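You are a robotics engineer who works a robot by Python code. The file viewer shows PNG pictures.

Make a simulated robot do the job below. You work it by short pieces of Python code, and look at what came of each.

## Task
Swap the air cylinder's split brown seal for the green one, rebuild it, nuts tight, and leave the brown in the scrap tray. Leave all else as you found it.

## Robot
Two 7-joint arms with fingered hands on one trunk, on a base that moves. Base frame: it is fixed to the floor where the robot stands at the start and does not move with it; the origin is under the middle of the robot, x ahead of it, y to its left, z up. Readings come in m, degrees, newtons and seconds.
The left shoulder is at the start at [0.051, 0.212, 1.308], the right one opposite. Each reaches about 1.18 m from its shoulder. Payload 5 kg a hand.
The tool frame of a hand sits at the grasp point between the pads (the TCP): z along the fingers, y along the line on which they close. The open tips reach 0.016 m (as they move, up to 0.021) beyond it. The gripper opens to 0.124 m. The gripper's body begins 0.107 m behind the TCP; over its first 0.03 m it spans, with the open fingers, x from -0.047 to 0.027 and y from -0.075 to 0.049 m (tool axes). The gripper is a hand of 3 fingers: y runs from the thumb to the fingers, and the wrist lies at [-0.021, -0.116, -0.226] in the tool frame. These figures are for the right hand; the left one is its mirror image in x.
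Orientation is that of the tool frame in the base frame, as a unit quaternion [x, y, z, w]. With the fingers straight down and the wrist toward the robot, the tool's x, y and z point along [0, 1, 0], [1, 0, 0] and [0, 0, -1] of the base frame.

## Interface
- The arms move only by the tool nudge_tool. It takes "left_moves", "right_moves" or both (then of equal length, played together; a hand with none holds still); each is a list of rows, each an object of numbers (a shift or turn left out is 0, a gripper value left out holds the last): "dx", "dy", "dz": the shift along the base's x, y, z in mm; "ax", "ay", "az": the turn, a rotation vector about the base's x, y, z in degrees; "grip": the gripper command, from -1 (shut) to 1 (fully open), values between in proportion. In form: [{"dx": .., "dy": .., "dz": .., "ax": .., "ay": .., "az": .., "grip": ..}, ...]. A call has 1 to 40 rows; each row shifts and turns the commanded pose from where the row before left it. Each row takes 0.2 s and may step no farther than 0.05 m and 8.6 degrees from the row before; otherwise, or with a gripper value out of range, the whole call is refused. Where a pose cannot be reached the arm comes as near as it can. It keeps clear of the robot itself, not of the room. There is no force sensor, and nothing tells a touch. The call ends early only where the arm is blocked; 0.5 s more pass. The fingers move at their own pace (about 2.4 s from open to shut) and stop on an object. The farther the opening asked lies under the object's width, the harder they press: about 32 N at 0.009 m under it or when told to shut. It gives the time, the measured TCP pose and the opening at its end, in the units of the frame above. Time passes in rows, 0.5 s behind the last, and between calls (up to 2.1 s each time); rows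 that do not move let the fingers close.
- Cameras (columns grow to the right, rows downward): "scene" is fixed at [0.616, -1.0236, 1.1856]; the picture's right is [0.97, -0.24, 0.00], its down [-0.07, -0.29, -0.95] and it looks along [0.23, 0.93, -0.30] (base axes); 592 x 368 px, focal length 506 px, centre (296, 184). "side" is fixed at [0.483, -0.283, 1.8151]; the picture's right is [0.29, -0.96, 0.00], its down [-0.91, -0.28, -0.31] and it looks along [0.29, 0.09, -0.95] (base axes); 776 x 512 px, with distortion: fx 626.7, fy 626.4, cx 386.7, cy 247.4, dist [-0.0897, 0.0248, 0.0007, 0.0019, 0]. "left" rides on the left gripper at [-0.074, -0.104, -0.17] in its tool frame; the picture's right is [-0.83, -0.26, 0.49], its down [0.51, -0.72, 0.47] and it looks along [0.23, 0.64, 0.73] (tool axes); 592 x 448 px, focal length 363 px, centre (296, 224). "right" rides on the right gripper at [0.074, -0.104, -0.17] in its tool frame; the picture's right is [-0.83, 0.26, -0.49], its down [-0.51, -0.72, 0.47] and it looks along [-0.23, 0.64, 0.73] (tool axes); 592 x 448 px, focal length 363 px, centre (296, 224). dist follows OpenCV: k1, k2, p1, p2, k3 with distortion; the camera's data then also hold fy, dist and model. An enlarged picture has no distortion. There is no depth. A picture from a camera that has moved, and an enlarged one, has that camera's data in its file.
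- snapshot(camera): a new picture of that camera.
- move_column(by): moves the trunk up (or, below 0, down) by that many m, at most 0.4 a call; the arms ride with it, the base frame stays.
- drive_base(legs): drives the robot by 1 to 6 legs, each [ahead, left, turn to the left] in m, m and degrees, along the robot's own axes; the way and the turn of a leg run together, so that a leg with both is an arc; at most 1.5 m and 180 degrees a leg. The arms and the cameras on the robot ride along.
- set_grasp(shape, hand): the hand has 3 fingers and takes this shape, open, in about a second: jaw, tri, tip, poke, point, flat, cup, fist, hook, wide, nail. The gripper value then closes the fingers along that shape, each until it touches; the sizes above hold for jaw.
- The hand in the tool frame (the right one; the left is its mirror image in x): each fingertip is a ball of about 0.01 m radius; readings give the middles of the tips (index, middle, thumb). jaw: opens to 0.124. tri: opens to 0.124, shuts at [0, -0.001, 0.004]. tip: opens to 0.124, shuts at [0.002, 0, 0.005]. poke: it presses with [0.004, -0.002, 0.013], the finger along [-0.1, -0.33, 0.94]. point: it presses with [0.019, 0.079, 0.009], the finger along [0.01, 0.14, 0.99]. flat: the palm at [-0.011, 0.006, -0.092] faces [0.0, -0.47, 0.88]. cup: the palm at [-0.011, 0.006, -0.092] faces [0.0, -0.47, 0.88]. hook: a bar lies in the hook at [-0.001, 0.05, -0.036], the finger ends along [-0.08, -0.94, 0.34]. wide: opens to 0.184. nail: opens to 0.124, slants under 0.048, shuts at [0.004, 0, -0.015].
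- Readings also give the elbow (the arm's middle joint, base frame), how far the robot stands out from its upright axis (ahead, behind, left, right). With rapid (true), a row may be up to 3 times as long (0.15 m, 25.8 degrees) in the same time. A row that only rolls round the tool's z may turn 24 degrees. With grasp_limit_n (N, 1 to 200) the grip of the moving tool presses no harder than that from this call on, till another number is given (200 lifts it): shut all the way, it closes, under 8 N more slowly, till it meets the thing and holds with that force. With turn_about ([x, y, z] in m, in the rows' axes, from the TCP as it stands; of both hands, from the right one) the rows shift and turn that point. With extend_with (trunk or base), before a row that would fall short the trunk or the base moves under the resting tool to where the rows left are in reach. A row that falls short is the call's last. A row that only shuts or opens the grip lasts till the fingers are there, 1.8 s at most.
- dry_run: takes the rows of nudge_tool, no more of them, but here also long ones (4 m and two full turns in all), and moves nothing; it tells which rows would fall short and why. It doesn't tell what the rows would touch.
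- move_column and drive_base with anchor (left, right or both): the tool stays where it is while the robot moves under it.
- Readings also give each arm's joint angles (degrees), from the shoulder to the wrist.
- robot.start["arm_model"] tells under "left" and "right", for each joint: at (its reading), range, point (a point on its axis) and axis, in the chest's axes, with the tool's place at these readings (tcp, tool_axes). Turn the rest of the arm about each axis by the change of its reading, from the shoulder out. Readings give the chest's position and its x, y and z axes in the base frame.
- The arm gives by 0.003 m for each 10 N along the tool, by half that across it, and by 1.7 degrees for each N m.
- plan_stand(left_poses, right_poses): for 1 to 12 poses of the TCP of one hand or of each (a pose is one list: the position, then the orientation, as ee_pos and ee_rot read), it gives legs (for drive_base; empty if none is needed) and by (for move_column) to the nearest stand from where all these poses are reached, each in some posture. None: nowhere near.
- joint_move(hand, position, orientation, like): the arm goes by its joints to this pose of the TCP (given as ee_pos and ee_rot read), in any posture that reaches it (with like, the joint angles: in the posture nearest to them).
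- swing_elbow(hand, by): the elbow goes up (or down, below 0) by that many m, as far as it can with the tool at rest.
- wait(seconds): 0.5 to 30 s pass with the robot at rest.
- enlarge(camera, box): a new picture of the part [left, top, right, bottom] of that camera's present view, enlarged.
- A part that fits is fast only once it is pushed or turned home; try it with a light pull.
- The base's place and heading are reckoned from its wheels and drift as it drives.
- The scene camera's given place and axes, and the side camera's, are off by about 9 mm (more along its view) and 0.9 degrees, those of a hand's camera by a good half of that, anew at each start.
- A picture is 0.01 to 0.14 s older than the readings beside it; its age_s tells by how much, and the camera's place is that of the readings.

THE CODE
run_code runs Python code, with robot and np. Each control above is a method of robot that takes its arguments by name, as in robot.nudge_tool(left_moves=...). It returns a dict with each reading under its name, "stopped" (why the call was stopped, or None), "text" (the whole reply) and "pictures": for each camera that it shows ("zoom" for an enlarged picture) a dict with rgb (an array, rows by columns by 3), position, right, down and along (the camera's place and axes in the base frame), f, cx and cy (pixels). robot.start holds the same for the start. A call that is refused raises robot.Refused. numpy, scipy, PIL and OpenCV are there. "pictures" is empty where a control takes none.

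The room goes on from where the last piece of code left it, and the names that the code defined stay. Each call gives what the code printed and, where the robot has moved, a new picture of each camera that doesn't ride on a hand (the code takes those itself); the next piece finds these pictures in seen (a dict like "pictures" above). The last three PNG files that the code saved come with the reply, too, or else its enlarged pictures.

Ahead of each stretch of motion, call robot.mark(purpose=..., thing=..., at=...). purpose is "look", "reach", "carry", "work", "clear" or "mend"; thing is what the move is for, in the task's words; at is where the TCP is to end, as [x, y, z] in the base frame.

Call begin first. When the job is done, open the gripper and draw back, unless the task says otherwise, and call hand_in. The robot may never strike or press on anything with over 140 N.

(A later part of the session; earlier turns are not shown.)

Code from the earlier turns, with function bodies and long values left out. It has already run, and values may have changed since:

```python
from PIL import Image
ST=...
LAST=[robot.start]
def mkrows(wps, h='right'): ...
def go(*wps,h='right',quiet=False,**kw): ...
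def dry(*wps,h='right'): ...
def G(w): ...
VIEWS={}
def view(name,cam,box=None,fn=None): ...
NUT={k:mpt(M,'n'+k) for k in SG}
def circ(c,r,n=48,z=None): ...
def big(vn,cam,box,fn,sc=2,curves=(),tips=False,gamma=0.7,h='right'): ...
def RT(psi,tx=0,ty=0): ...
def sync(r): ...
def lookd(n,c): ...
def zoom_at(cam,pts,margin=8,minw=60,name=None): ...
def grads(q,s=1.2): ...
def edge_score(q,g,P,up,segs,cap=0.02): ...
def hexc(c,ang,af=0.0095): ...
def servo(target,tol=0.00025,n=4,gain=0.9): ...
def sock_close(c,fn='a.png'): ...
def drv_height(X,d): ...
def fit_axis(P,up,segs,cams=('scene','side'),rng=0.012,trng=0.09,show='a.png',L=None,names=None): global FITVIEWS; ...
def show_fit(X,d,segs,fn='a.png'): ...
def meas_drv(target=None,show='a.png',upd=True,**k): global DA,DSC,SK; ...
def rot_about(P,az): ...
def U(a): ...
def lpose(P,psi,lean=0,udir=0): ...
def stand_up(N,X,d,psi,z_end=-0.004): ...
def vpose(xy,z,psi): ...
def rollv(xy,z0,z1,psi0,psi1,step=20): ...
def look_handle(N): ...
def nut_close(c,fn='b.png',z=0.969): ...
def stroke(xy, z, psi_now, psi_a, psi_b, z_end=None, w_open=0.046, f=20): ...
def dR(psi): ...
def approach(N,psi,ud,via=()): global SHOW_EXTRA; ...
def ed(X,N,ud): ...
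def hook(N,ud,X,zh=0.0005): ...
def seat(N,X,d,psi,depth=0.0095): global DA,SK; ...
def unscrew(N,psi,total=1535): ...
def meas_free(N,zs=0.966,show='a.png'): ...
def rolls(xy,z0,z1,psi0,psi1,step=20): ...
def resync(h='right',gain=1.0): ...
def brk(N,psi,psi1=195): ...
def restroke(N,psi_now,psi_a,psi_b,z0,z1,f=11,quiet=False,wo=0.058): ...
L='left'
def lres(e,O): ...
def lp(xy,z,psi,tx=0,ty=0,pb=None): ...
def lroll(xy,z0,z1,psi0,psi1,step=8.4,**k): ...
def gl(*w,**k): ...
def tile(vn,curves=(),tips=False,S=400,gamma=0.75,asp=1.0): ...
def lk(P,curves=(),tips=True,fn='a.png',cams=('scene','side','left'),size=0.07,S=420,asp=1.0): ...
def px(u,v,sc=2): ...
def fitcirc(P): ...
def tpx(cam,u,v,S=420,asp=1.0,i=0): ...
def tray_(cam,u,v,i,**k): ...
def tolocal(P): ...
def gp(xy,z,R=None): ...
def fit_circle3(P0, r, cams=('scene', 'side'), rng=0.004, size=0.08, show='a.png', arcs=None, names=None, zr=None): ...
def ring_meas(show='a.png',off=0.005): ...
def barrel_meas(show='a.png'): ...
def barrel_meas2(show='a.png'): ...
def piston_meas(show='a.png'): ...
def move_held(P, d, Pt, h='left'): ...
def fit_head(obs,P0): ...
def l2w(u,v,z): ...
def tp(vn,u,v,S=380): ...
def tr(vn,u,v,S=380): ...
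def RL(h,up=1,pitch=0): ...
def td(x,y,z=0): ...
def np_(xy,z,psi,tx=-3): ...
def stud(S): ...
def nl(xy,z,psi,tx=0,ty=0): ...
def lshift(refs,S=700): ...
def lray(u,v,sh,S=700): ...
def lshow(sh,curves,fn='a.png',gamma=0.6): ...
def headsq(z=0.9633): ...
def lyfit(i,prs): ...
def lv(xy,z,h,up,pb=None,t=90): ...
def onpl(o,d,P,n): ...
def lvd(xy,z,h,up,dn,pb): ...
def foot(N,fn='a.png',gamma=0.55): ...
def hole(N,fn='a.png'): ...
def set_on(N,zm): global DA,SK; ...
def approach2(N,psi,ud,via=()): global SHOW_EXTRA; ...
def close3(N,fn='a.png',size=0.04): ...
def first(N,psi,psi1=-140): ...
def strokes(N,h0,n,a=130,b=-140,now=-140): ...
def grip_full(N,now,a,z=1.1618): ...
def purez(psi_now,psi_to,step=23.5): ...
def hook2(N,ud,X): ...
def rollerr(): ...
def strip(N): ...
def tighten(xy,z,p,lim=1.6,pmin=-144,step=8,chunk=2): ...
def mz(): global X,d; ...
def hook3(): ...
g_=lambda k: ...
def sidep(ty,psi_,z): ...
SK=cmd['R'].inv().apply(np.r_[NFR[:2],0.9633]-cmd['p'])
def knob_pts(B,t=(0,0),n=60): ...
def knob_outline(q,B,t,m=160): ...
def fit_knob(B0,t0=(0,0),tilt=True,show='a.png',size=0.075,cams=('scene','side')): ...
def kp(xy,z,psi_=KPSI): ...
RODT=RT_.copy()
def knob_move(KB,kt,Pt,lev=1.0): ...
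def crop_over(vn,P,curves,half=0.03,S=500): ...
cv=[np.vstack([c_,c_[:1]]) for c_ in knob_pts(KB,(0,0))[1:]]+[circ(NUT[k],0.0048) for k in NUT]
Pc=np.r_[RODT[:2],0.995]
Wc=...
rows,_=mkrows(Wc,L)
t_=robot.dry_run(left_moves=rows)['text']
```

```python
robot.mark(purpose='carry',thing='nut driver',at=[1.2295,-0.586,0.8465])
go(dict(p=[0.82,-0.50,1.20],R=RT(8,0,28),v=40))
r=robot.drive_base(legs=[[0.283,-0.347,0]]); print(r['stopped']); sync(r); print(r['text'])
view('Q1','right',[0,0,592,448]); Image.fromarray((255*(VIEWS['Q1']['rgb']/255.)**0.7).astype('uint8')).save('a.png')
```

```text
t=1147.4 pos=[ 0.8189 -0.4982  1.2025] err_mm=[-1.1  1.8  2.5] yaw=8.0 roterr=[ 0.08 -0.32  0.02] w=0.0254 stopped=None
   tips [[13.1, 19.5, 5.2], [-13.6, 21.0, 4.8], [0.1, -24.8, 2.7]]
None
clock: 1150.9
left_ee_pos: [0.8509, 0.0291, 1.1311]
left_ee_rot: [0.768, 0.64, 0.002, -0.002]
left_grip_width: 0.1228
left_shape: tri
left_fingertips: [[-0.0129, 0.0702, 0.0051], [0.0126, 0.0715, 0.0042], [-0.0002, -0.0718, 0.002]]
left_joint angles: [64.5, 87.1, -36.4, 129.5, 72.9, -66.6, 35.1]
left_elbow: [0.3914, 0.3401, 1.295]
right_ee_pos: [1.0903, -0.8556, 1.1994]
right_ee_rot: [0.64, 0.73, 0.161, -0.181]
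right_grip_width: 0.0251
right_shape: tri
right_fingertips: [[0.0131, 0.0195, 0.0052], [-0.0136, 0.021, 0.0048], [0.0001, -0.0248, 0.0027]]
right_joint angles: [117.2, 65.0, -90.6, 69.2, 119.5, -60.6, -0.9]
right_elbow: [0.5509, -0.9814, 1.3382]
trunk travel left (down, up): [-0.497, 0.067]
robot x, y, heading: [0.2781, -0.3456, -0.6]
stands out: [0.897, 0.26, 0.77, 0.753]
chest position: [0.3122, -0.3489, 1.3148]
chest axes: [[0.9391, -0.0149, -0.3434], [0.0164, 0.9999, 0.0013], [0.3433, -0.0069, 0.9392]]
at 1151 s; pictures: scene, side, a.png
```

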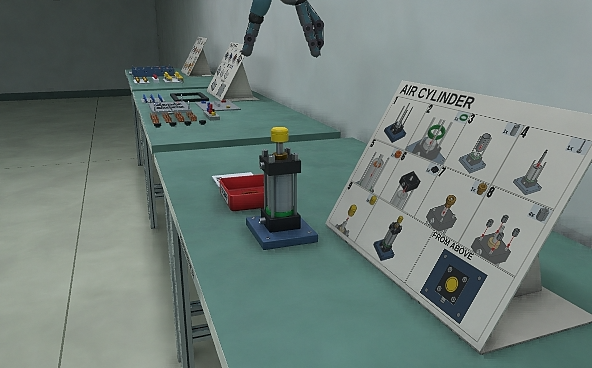

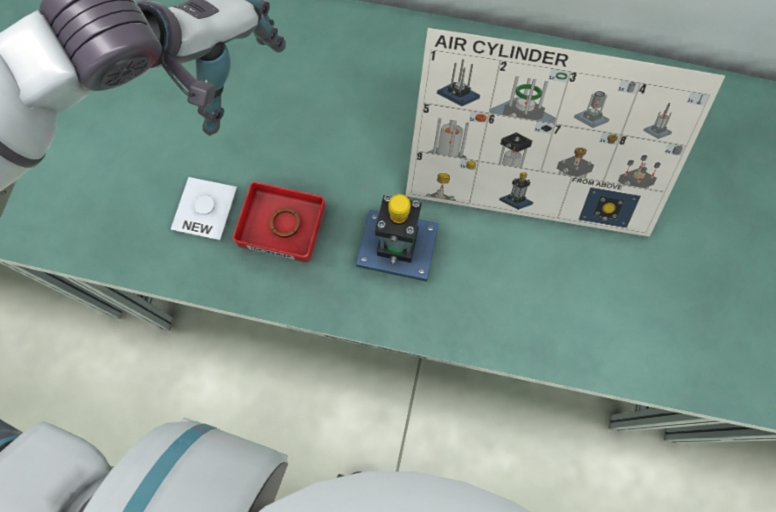

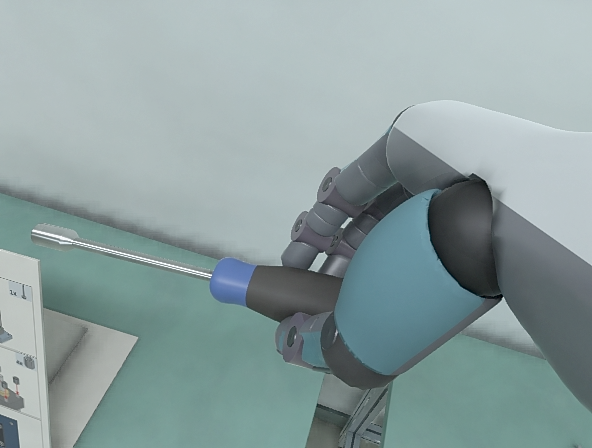

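```python
def hit(vn,u,v,z):
    q=VIEWS[vn]; dr_=np.array(q['along'])+(u-q['cx'])/q['f']*np.array(q['right'])+(v-q['cy'])/q['f']*np.array(q['down']); P=np.array(q['position']); return P+dr_*(z-P[2])/dr_[2]
print('foot corner then',hit('D6',121,300,0.827),hit('D1',243,245,0.827),'now',hit('Q1',138,336,0.827))
Rp=RT(8,0,27)
Wd=[dict(p=[1.13,-0.80,1.11],R=Rp),dict(p=[1.18,-0.745,1.03]),dict(p=[1.215,-0.64,0.95]),dict(p=[1.228,-0.595,0.89],v=25),dict(p=[1.2295,-0.586,0.866],v=14)]
dry(*Wd,dict(p=[1.2295,-0.586,0.845]))
for w_ in Wd: print(np.round(np.array(w_['p'])+Rp.apply(SK),3))
```

```text
foot corner then [ 1.131  -0.5745  0.827 ] [ 1.1287 -0.5782  0.827 ] now [ 1.1273 -0.5829  0.827 ]
every row is in reach
right fingertips at the last pose, as now bent (base frame): [[1.248, -0.568, 0.848], [1.252, -0.591, 0.836], [1.205, -0.586, 0.844]]
[ 1.106 -0.621  1.101]
[ 1.156 -0.566  1.021]
[ 1.191 -0.461  0.941]
[ 1.204 -0.416  0.881]
[ 1.205 -0.407  0.857]
at 1151 s; pictures: scene, side
```

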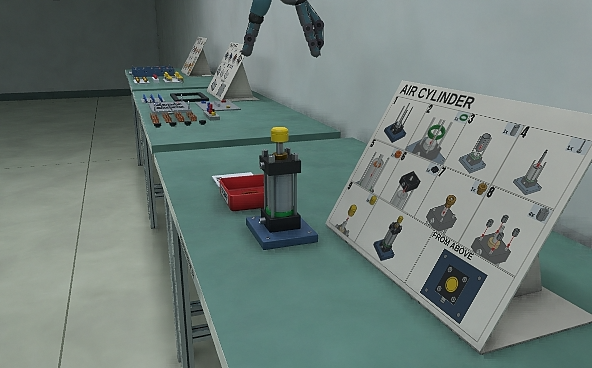

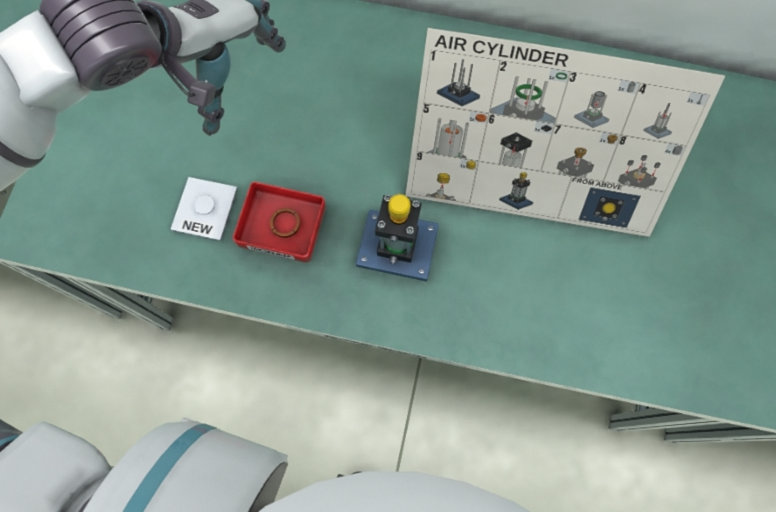

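```python
DR=np.array([-0.003,-0.007,0])
Wd=[dict(p=np.array(p_)+DR,**k_) for p_,k_ in [([1.145,-0.812,1.11],dict(R=Rp)),([1.19,-0.745,1.03],{}),([1.218,-0.64,0.95],{}),([1.228,-0.595,0.89],dict(v=25)),([1.2295,-0.586,0.866],dict(v=14))]]
go(*Wd)
view('Q2','right',[0,0,592,448]); Image.fromarray(np.hstack([g_('D5'),g_('Q2')])).save('a.png'); print(VIEWS['D5']['position'],VIEWS['Q2']['position'])
```

```text
t=1155.7 pos=[ 1.2266 -0.592   0.8661] err_mm=[0.1 1.  0.1] yaw=8.2 roterr=[ 0.24 -0.28  0.19] w=0.0256 stopped=None
   tips [[13.1, 19.5, 5.2], [-13.1, 20.3, 4.0], [0.0, -26.7, 3.2]]
[ 1.1281 -0.6158  1.0498] [ 1.1258 -0.6182  1.0512]
at 1156 s; pictures: scene, side, a.png
```

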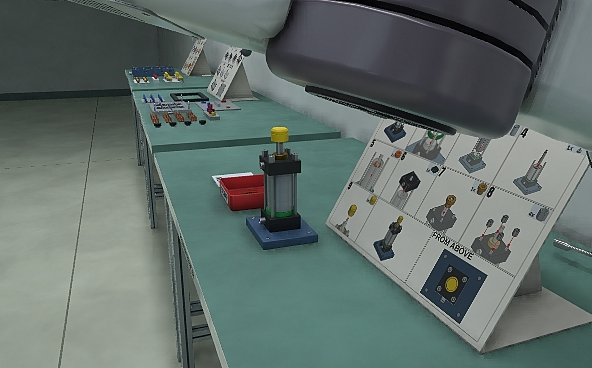

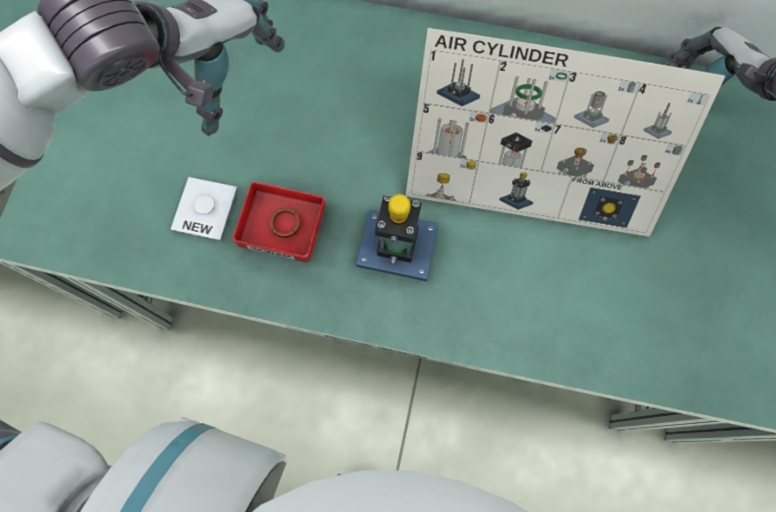

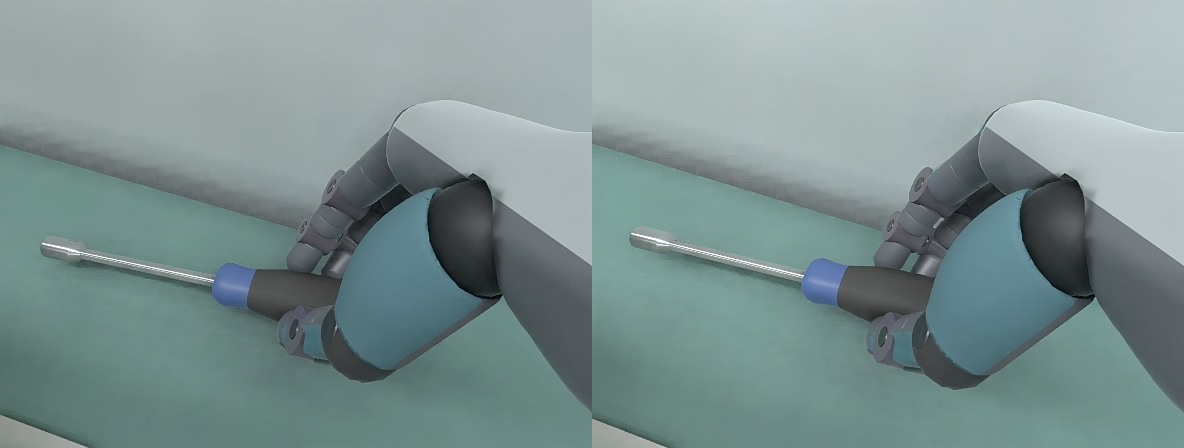

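```python
go(dict(p=np.array([1.2295,-0.586,0.8448])+DR,n=5),dict(n=1))
view('Q3','right',[0,0,592,448])
robot.mark(purpose='clear',thing='nut driver',at=[1.10,-0.80,1.14])
go(dict(g=G(0.056)),dict(n=1))
view('Q4','right',[0,0,592,448]); Image.fromarray(np.hstack([g_('D4'),g_('Q3'),g_('Q4')])).save('a.png')
```

```text
t=1157.6 pos=[ 1.227  -0.5902  0.8476] err_mm=[0.5 2.8 2.8] yaw=8.2 roterr=[ 0.24 -0.28  0.19] w=0.0249 stopped=None
   tips [[12.2, 19.4, 4.0], [-13.1, 20.3, 4.0], [0.0, -26.7, 3.2]]
t=1159.4 pos=[ 1.227  -0.5903  0.8476] err_mm=[0.5 2.7 2.8] yaw=8.3 roterr=[-0.17 -0.25  0.28] w=0.0545 stopped=None
   tips [[12.9, 37.2, 5.4], [-12.1, 36.7, 4.1], [-1.2, -39.3, 2.7]]
at 1159 s; pictures: scene, side, a.png
```

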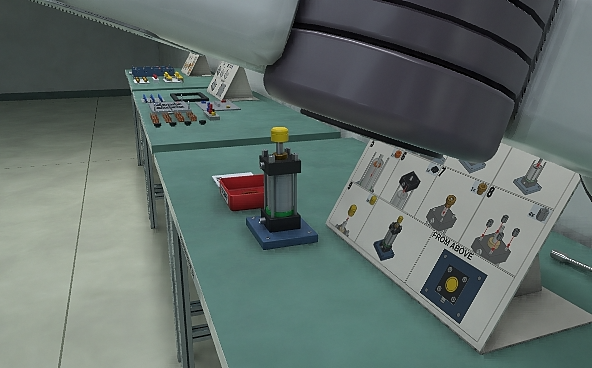

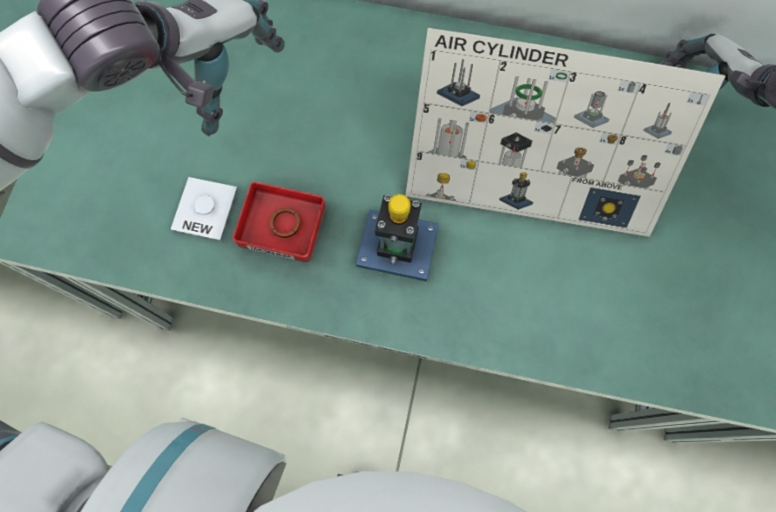

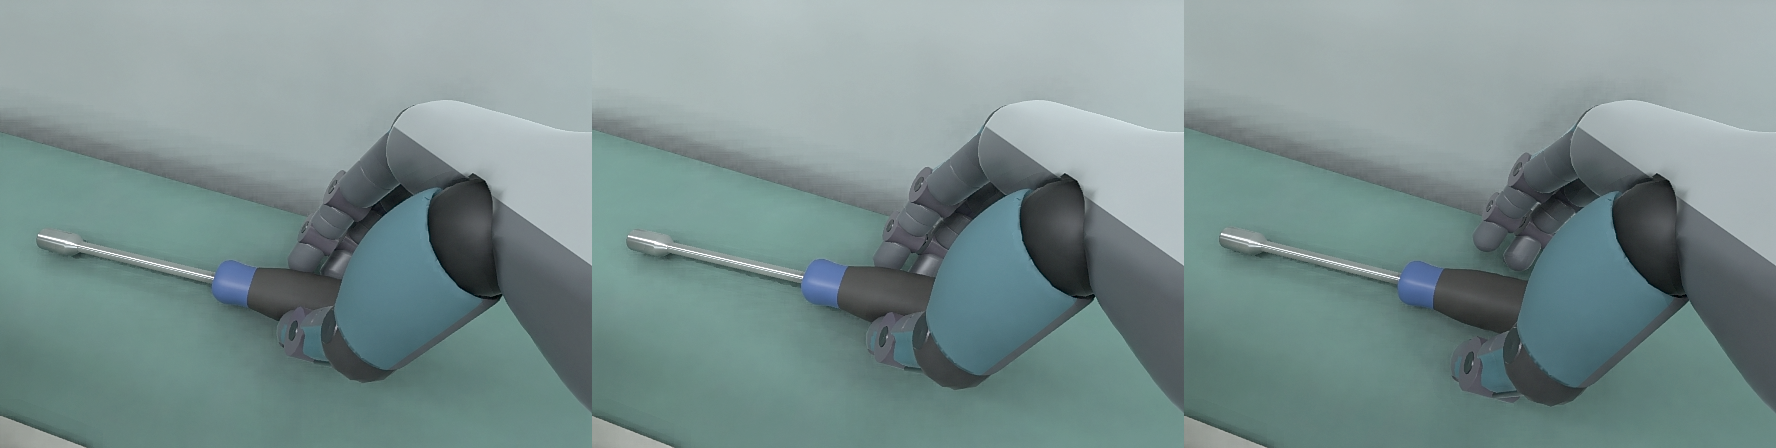

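```python
Wo=[dict(d=[0,-0.008,0.025],n=2),dict(p=np.array([1.218,-0.635,0.925])+DR),dict(p=np.array([1.15,-0.74,1.04])+DR),dict(p=[1.04,-0.81,1.16],g=1),dict(n=3)]
rows,_=mkrows(Wo,'right'); t_=robot.dry_run(right_moves=rows)['text']; print(t_[:200])
if 'every row is in reach' in t_:
    go(*Wo)
    view('Q5','right',[0,0,592,448])
    zoom_at('right',[[1.231,-0.64,0.84],[1.207,-0.407,0.84]],margin=1.4,name='Q6')
    Image.fromarray(np.hstack([g_('Q5'),g_('Q6')])).save('a.png')
    big('f1','scene',[205,115,345,255],'b.png',sc=2,curves=[],gamma=0.65)
    big('f2','side',[160,150,450,300],'c.png',sc=2,curves=[],gamma=0.8)
```

```text
every row is in reach
right fingertips at the last pose, as now bent (base frame): [[1.075, -0.789, 1.164], [1.078, -0.811, 1.153], [1.001, -0.813, 1.159]]
t=1163.3 pos=[ 1.0403 -0.8094  1.1628] err_mm=[0.3 0.6 2.8] yaw=8.3 roterr=[-0.17 -0.25  0.28] w=0.1173 stopped=None
   tips [[11.9, 71.4, 4.4], [-12.3, 71.1, 4.8], [0.5, -72.6, 2.0]]
at 1165 s; pictures: scene, side, a.png, b.png, c.png
```

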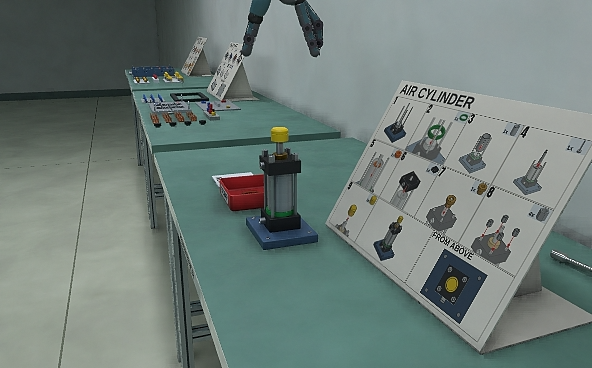

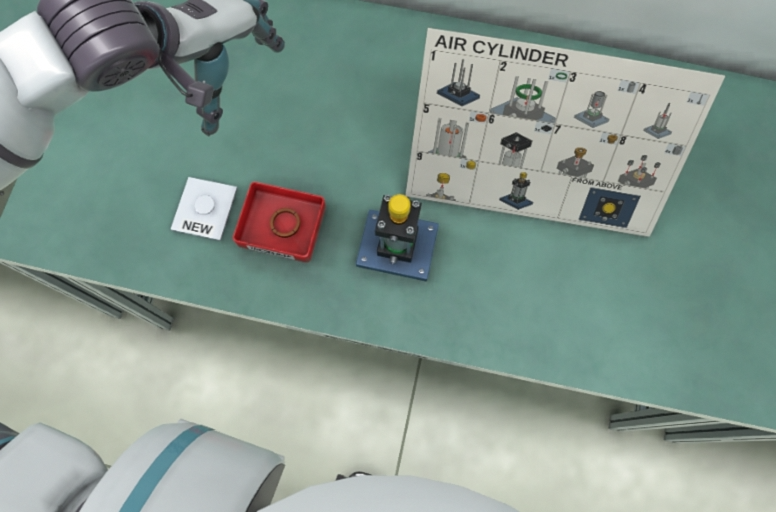

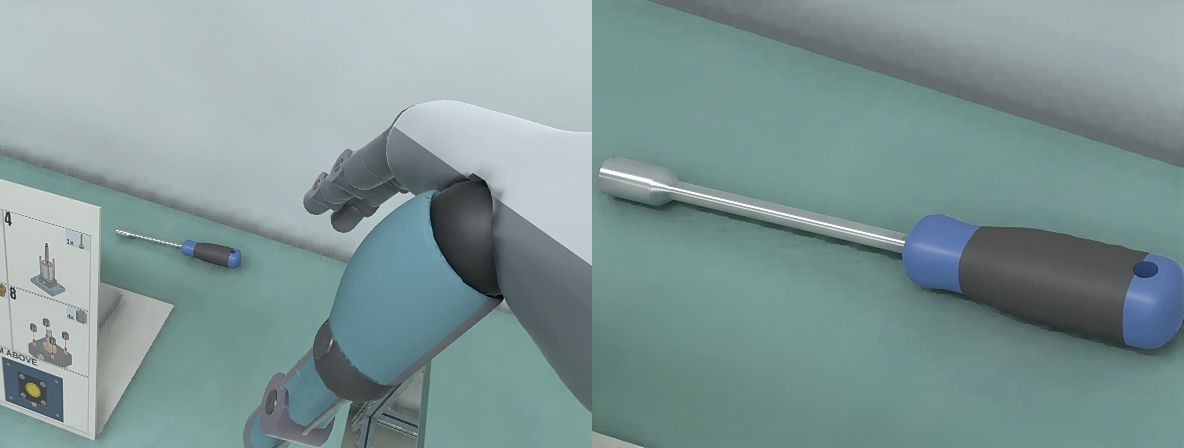

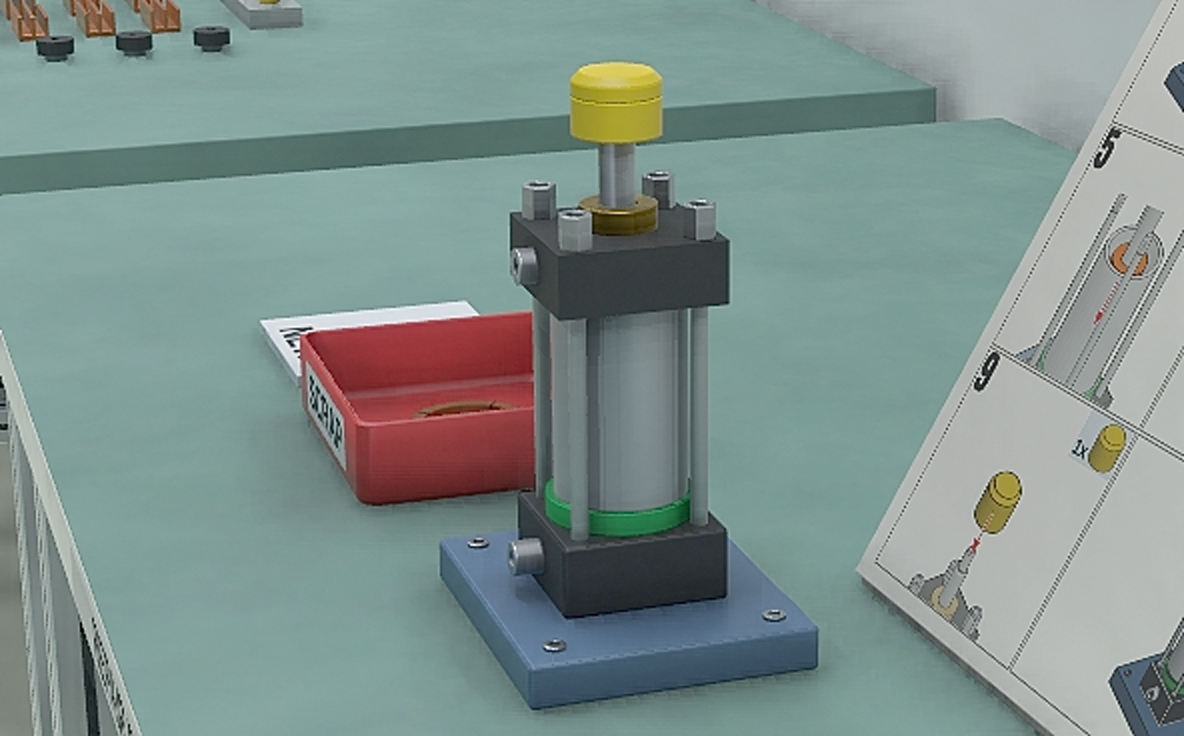

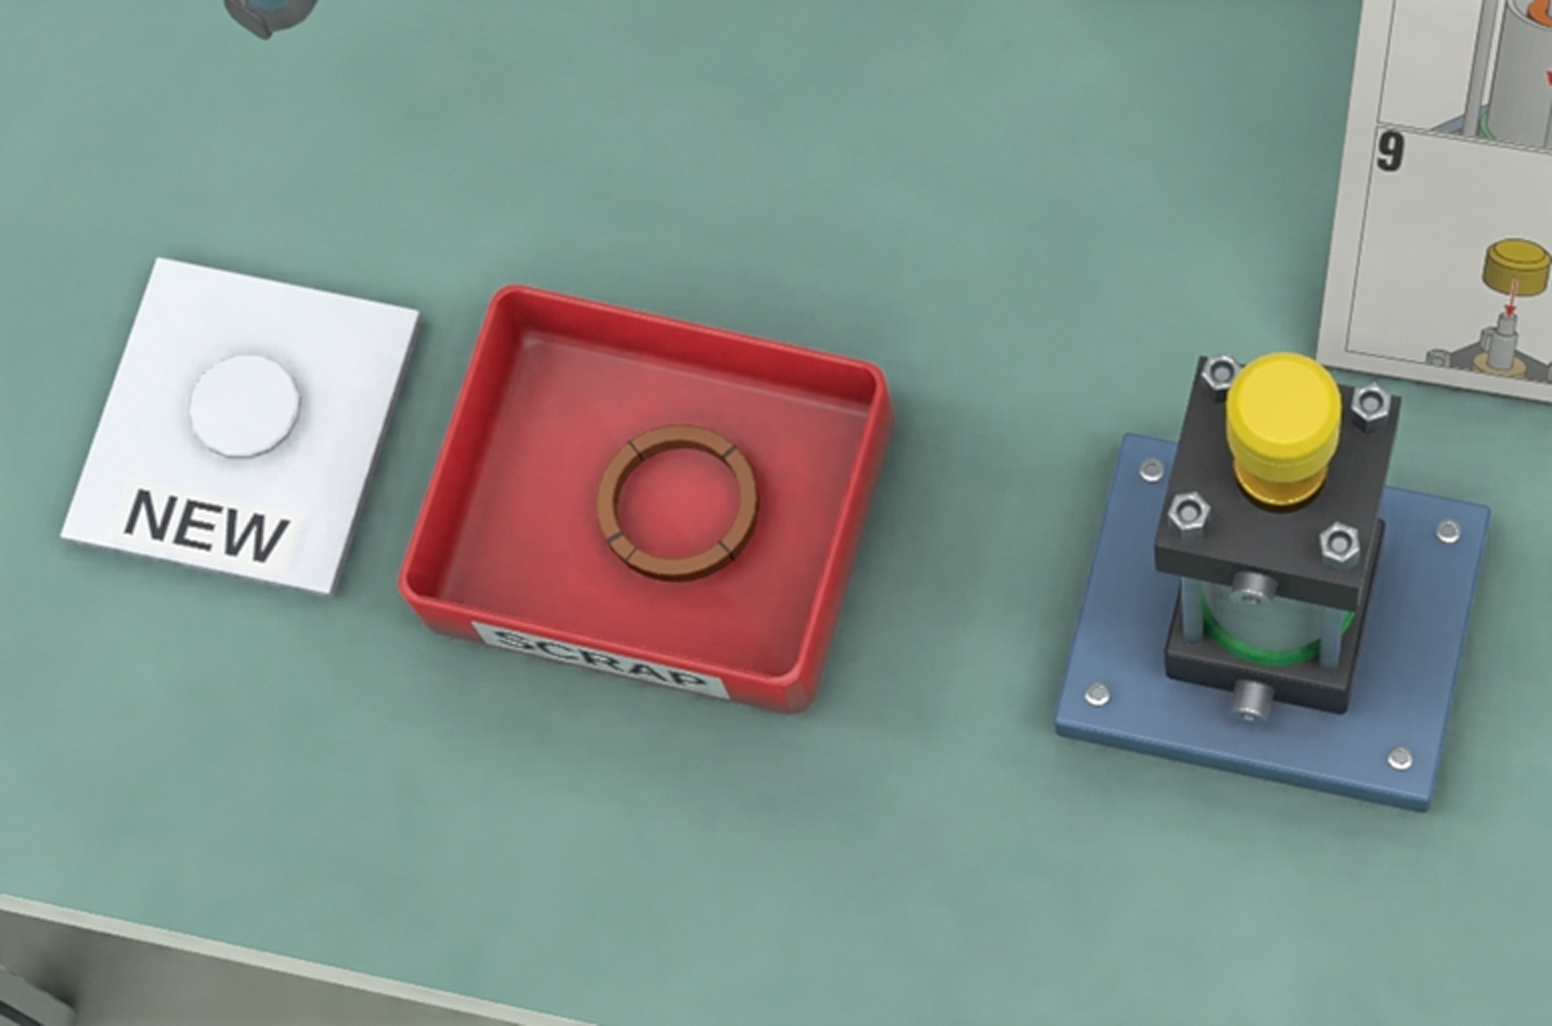

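```python
sp=robot.start['pictures']
a=np.hstack([sp['scene']['rgb'],seen['scene']['rgb']]); b=np.hstack([sp['side']['rgb'],seen['side']['rgb']]); b=np.asarray(Image.fromarray(b).resize((1184,391)))
Image.fromarray(np.vstack([a,b])).save('a.png')
big('h1','scene',[250,140,312,179],'b.png',sc=2,curves=[circ(NUT[k],0.0048) for k in NUT],gamma=0.6)
```

```text
at 1167 s; pictures: a.png, b.png
```

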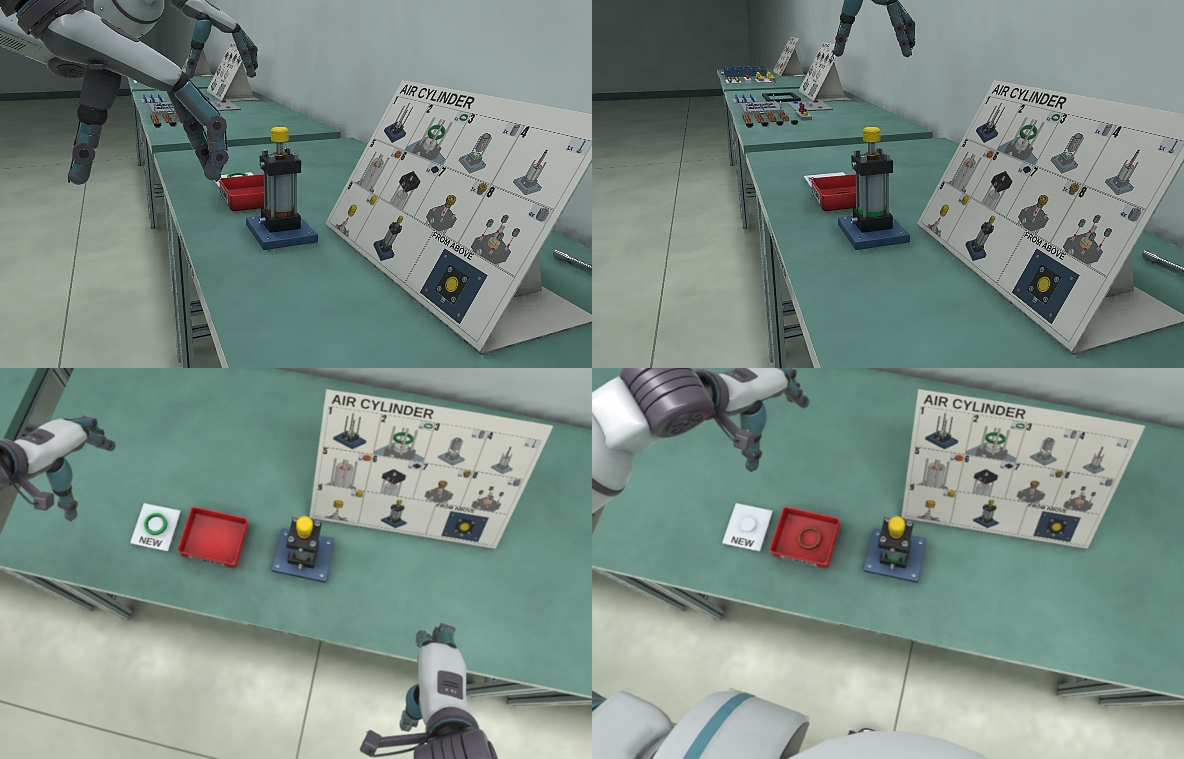

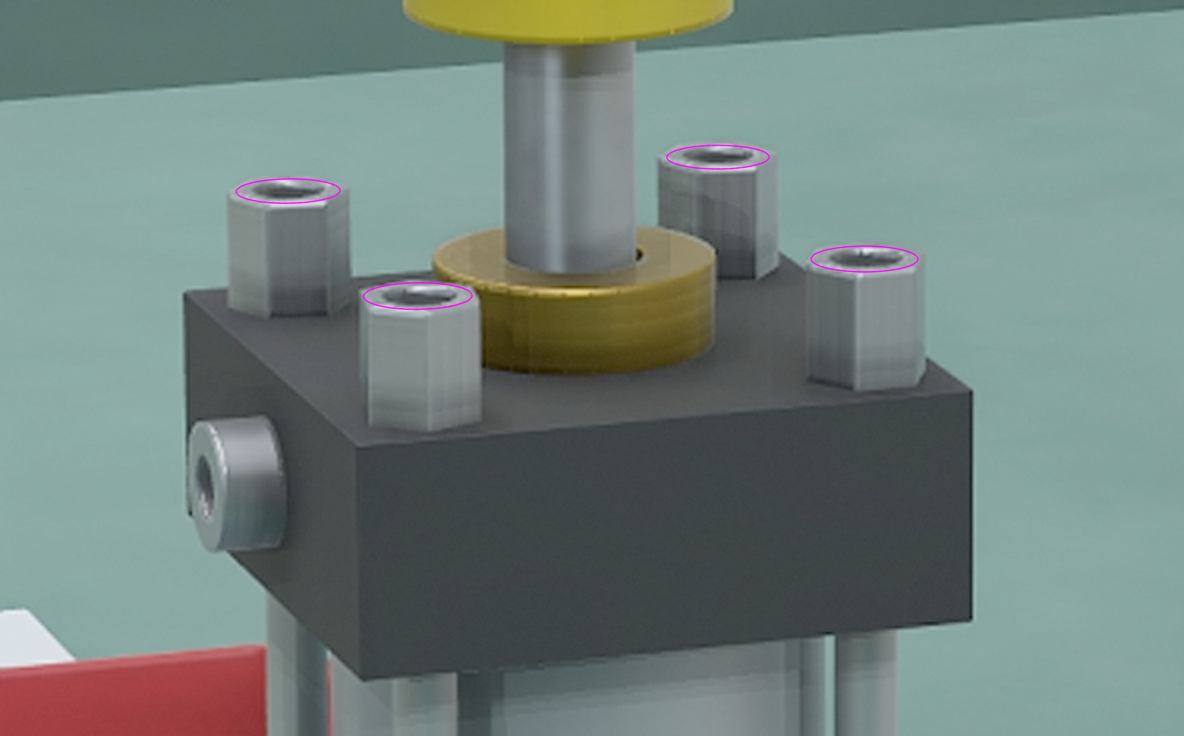

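Request:
hand_in()

```text
Handed in.
```

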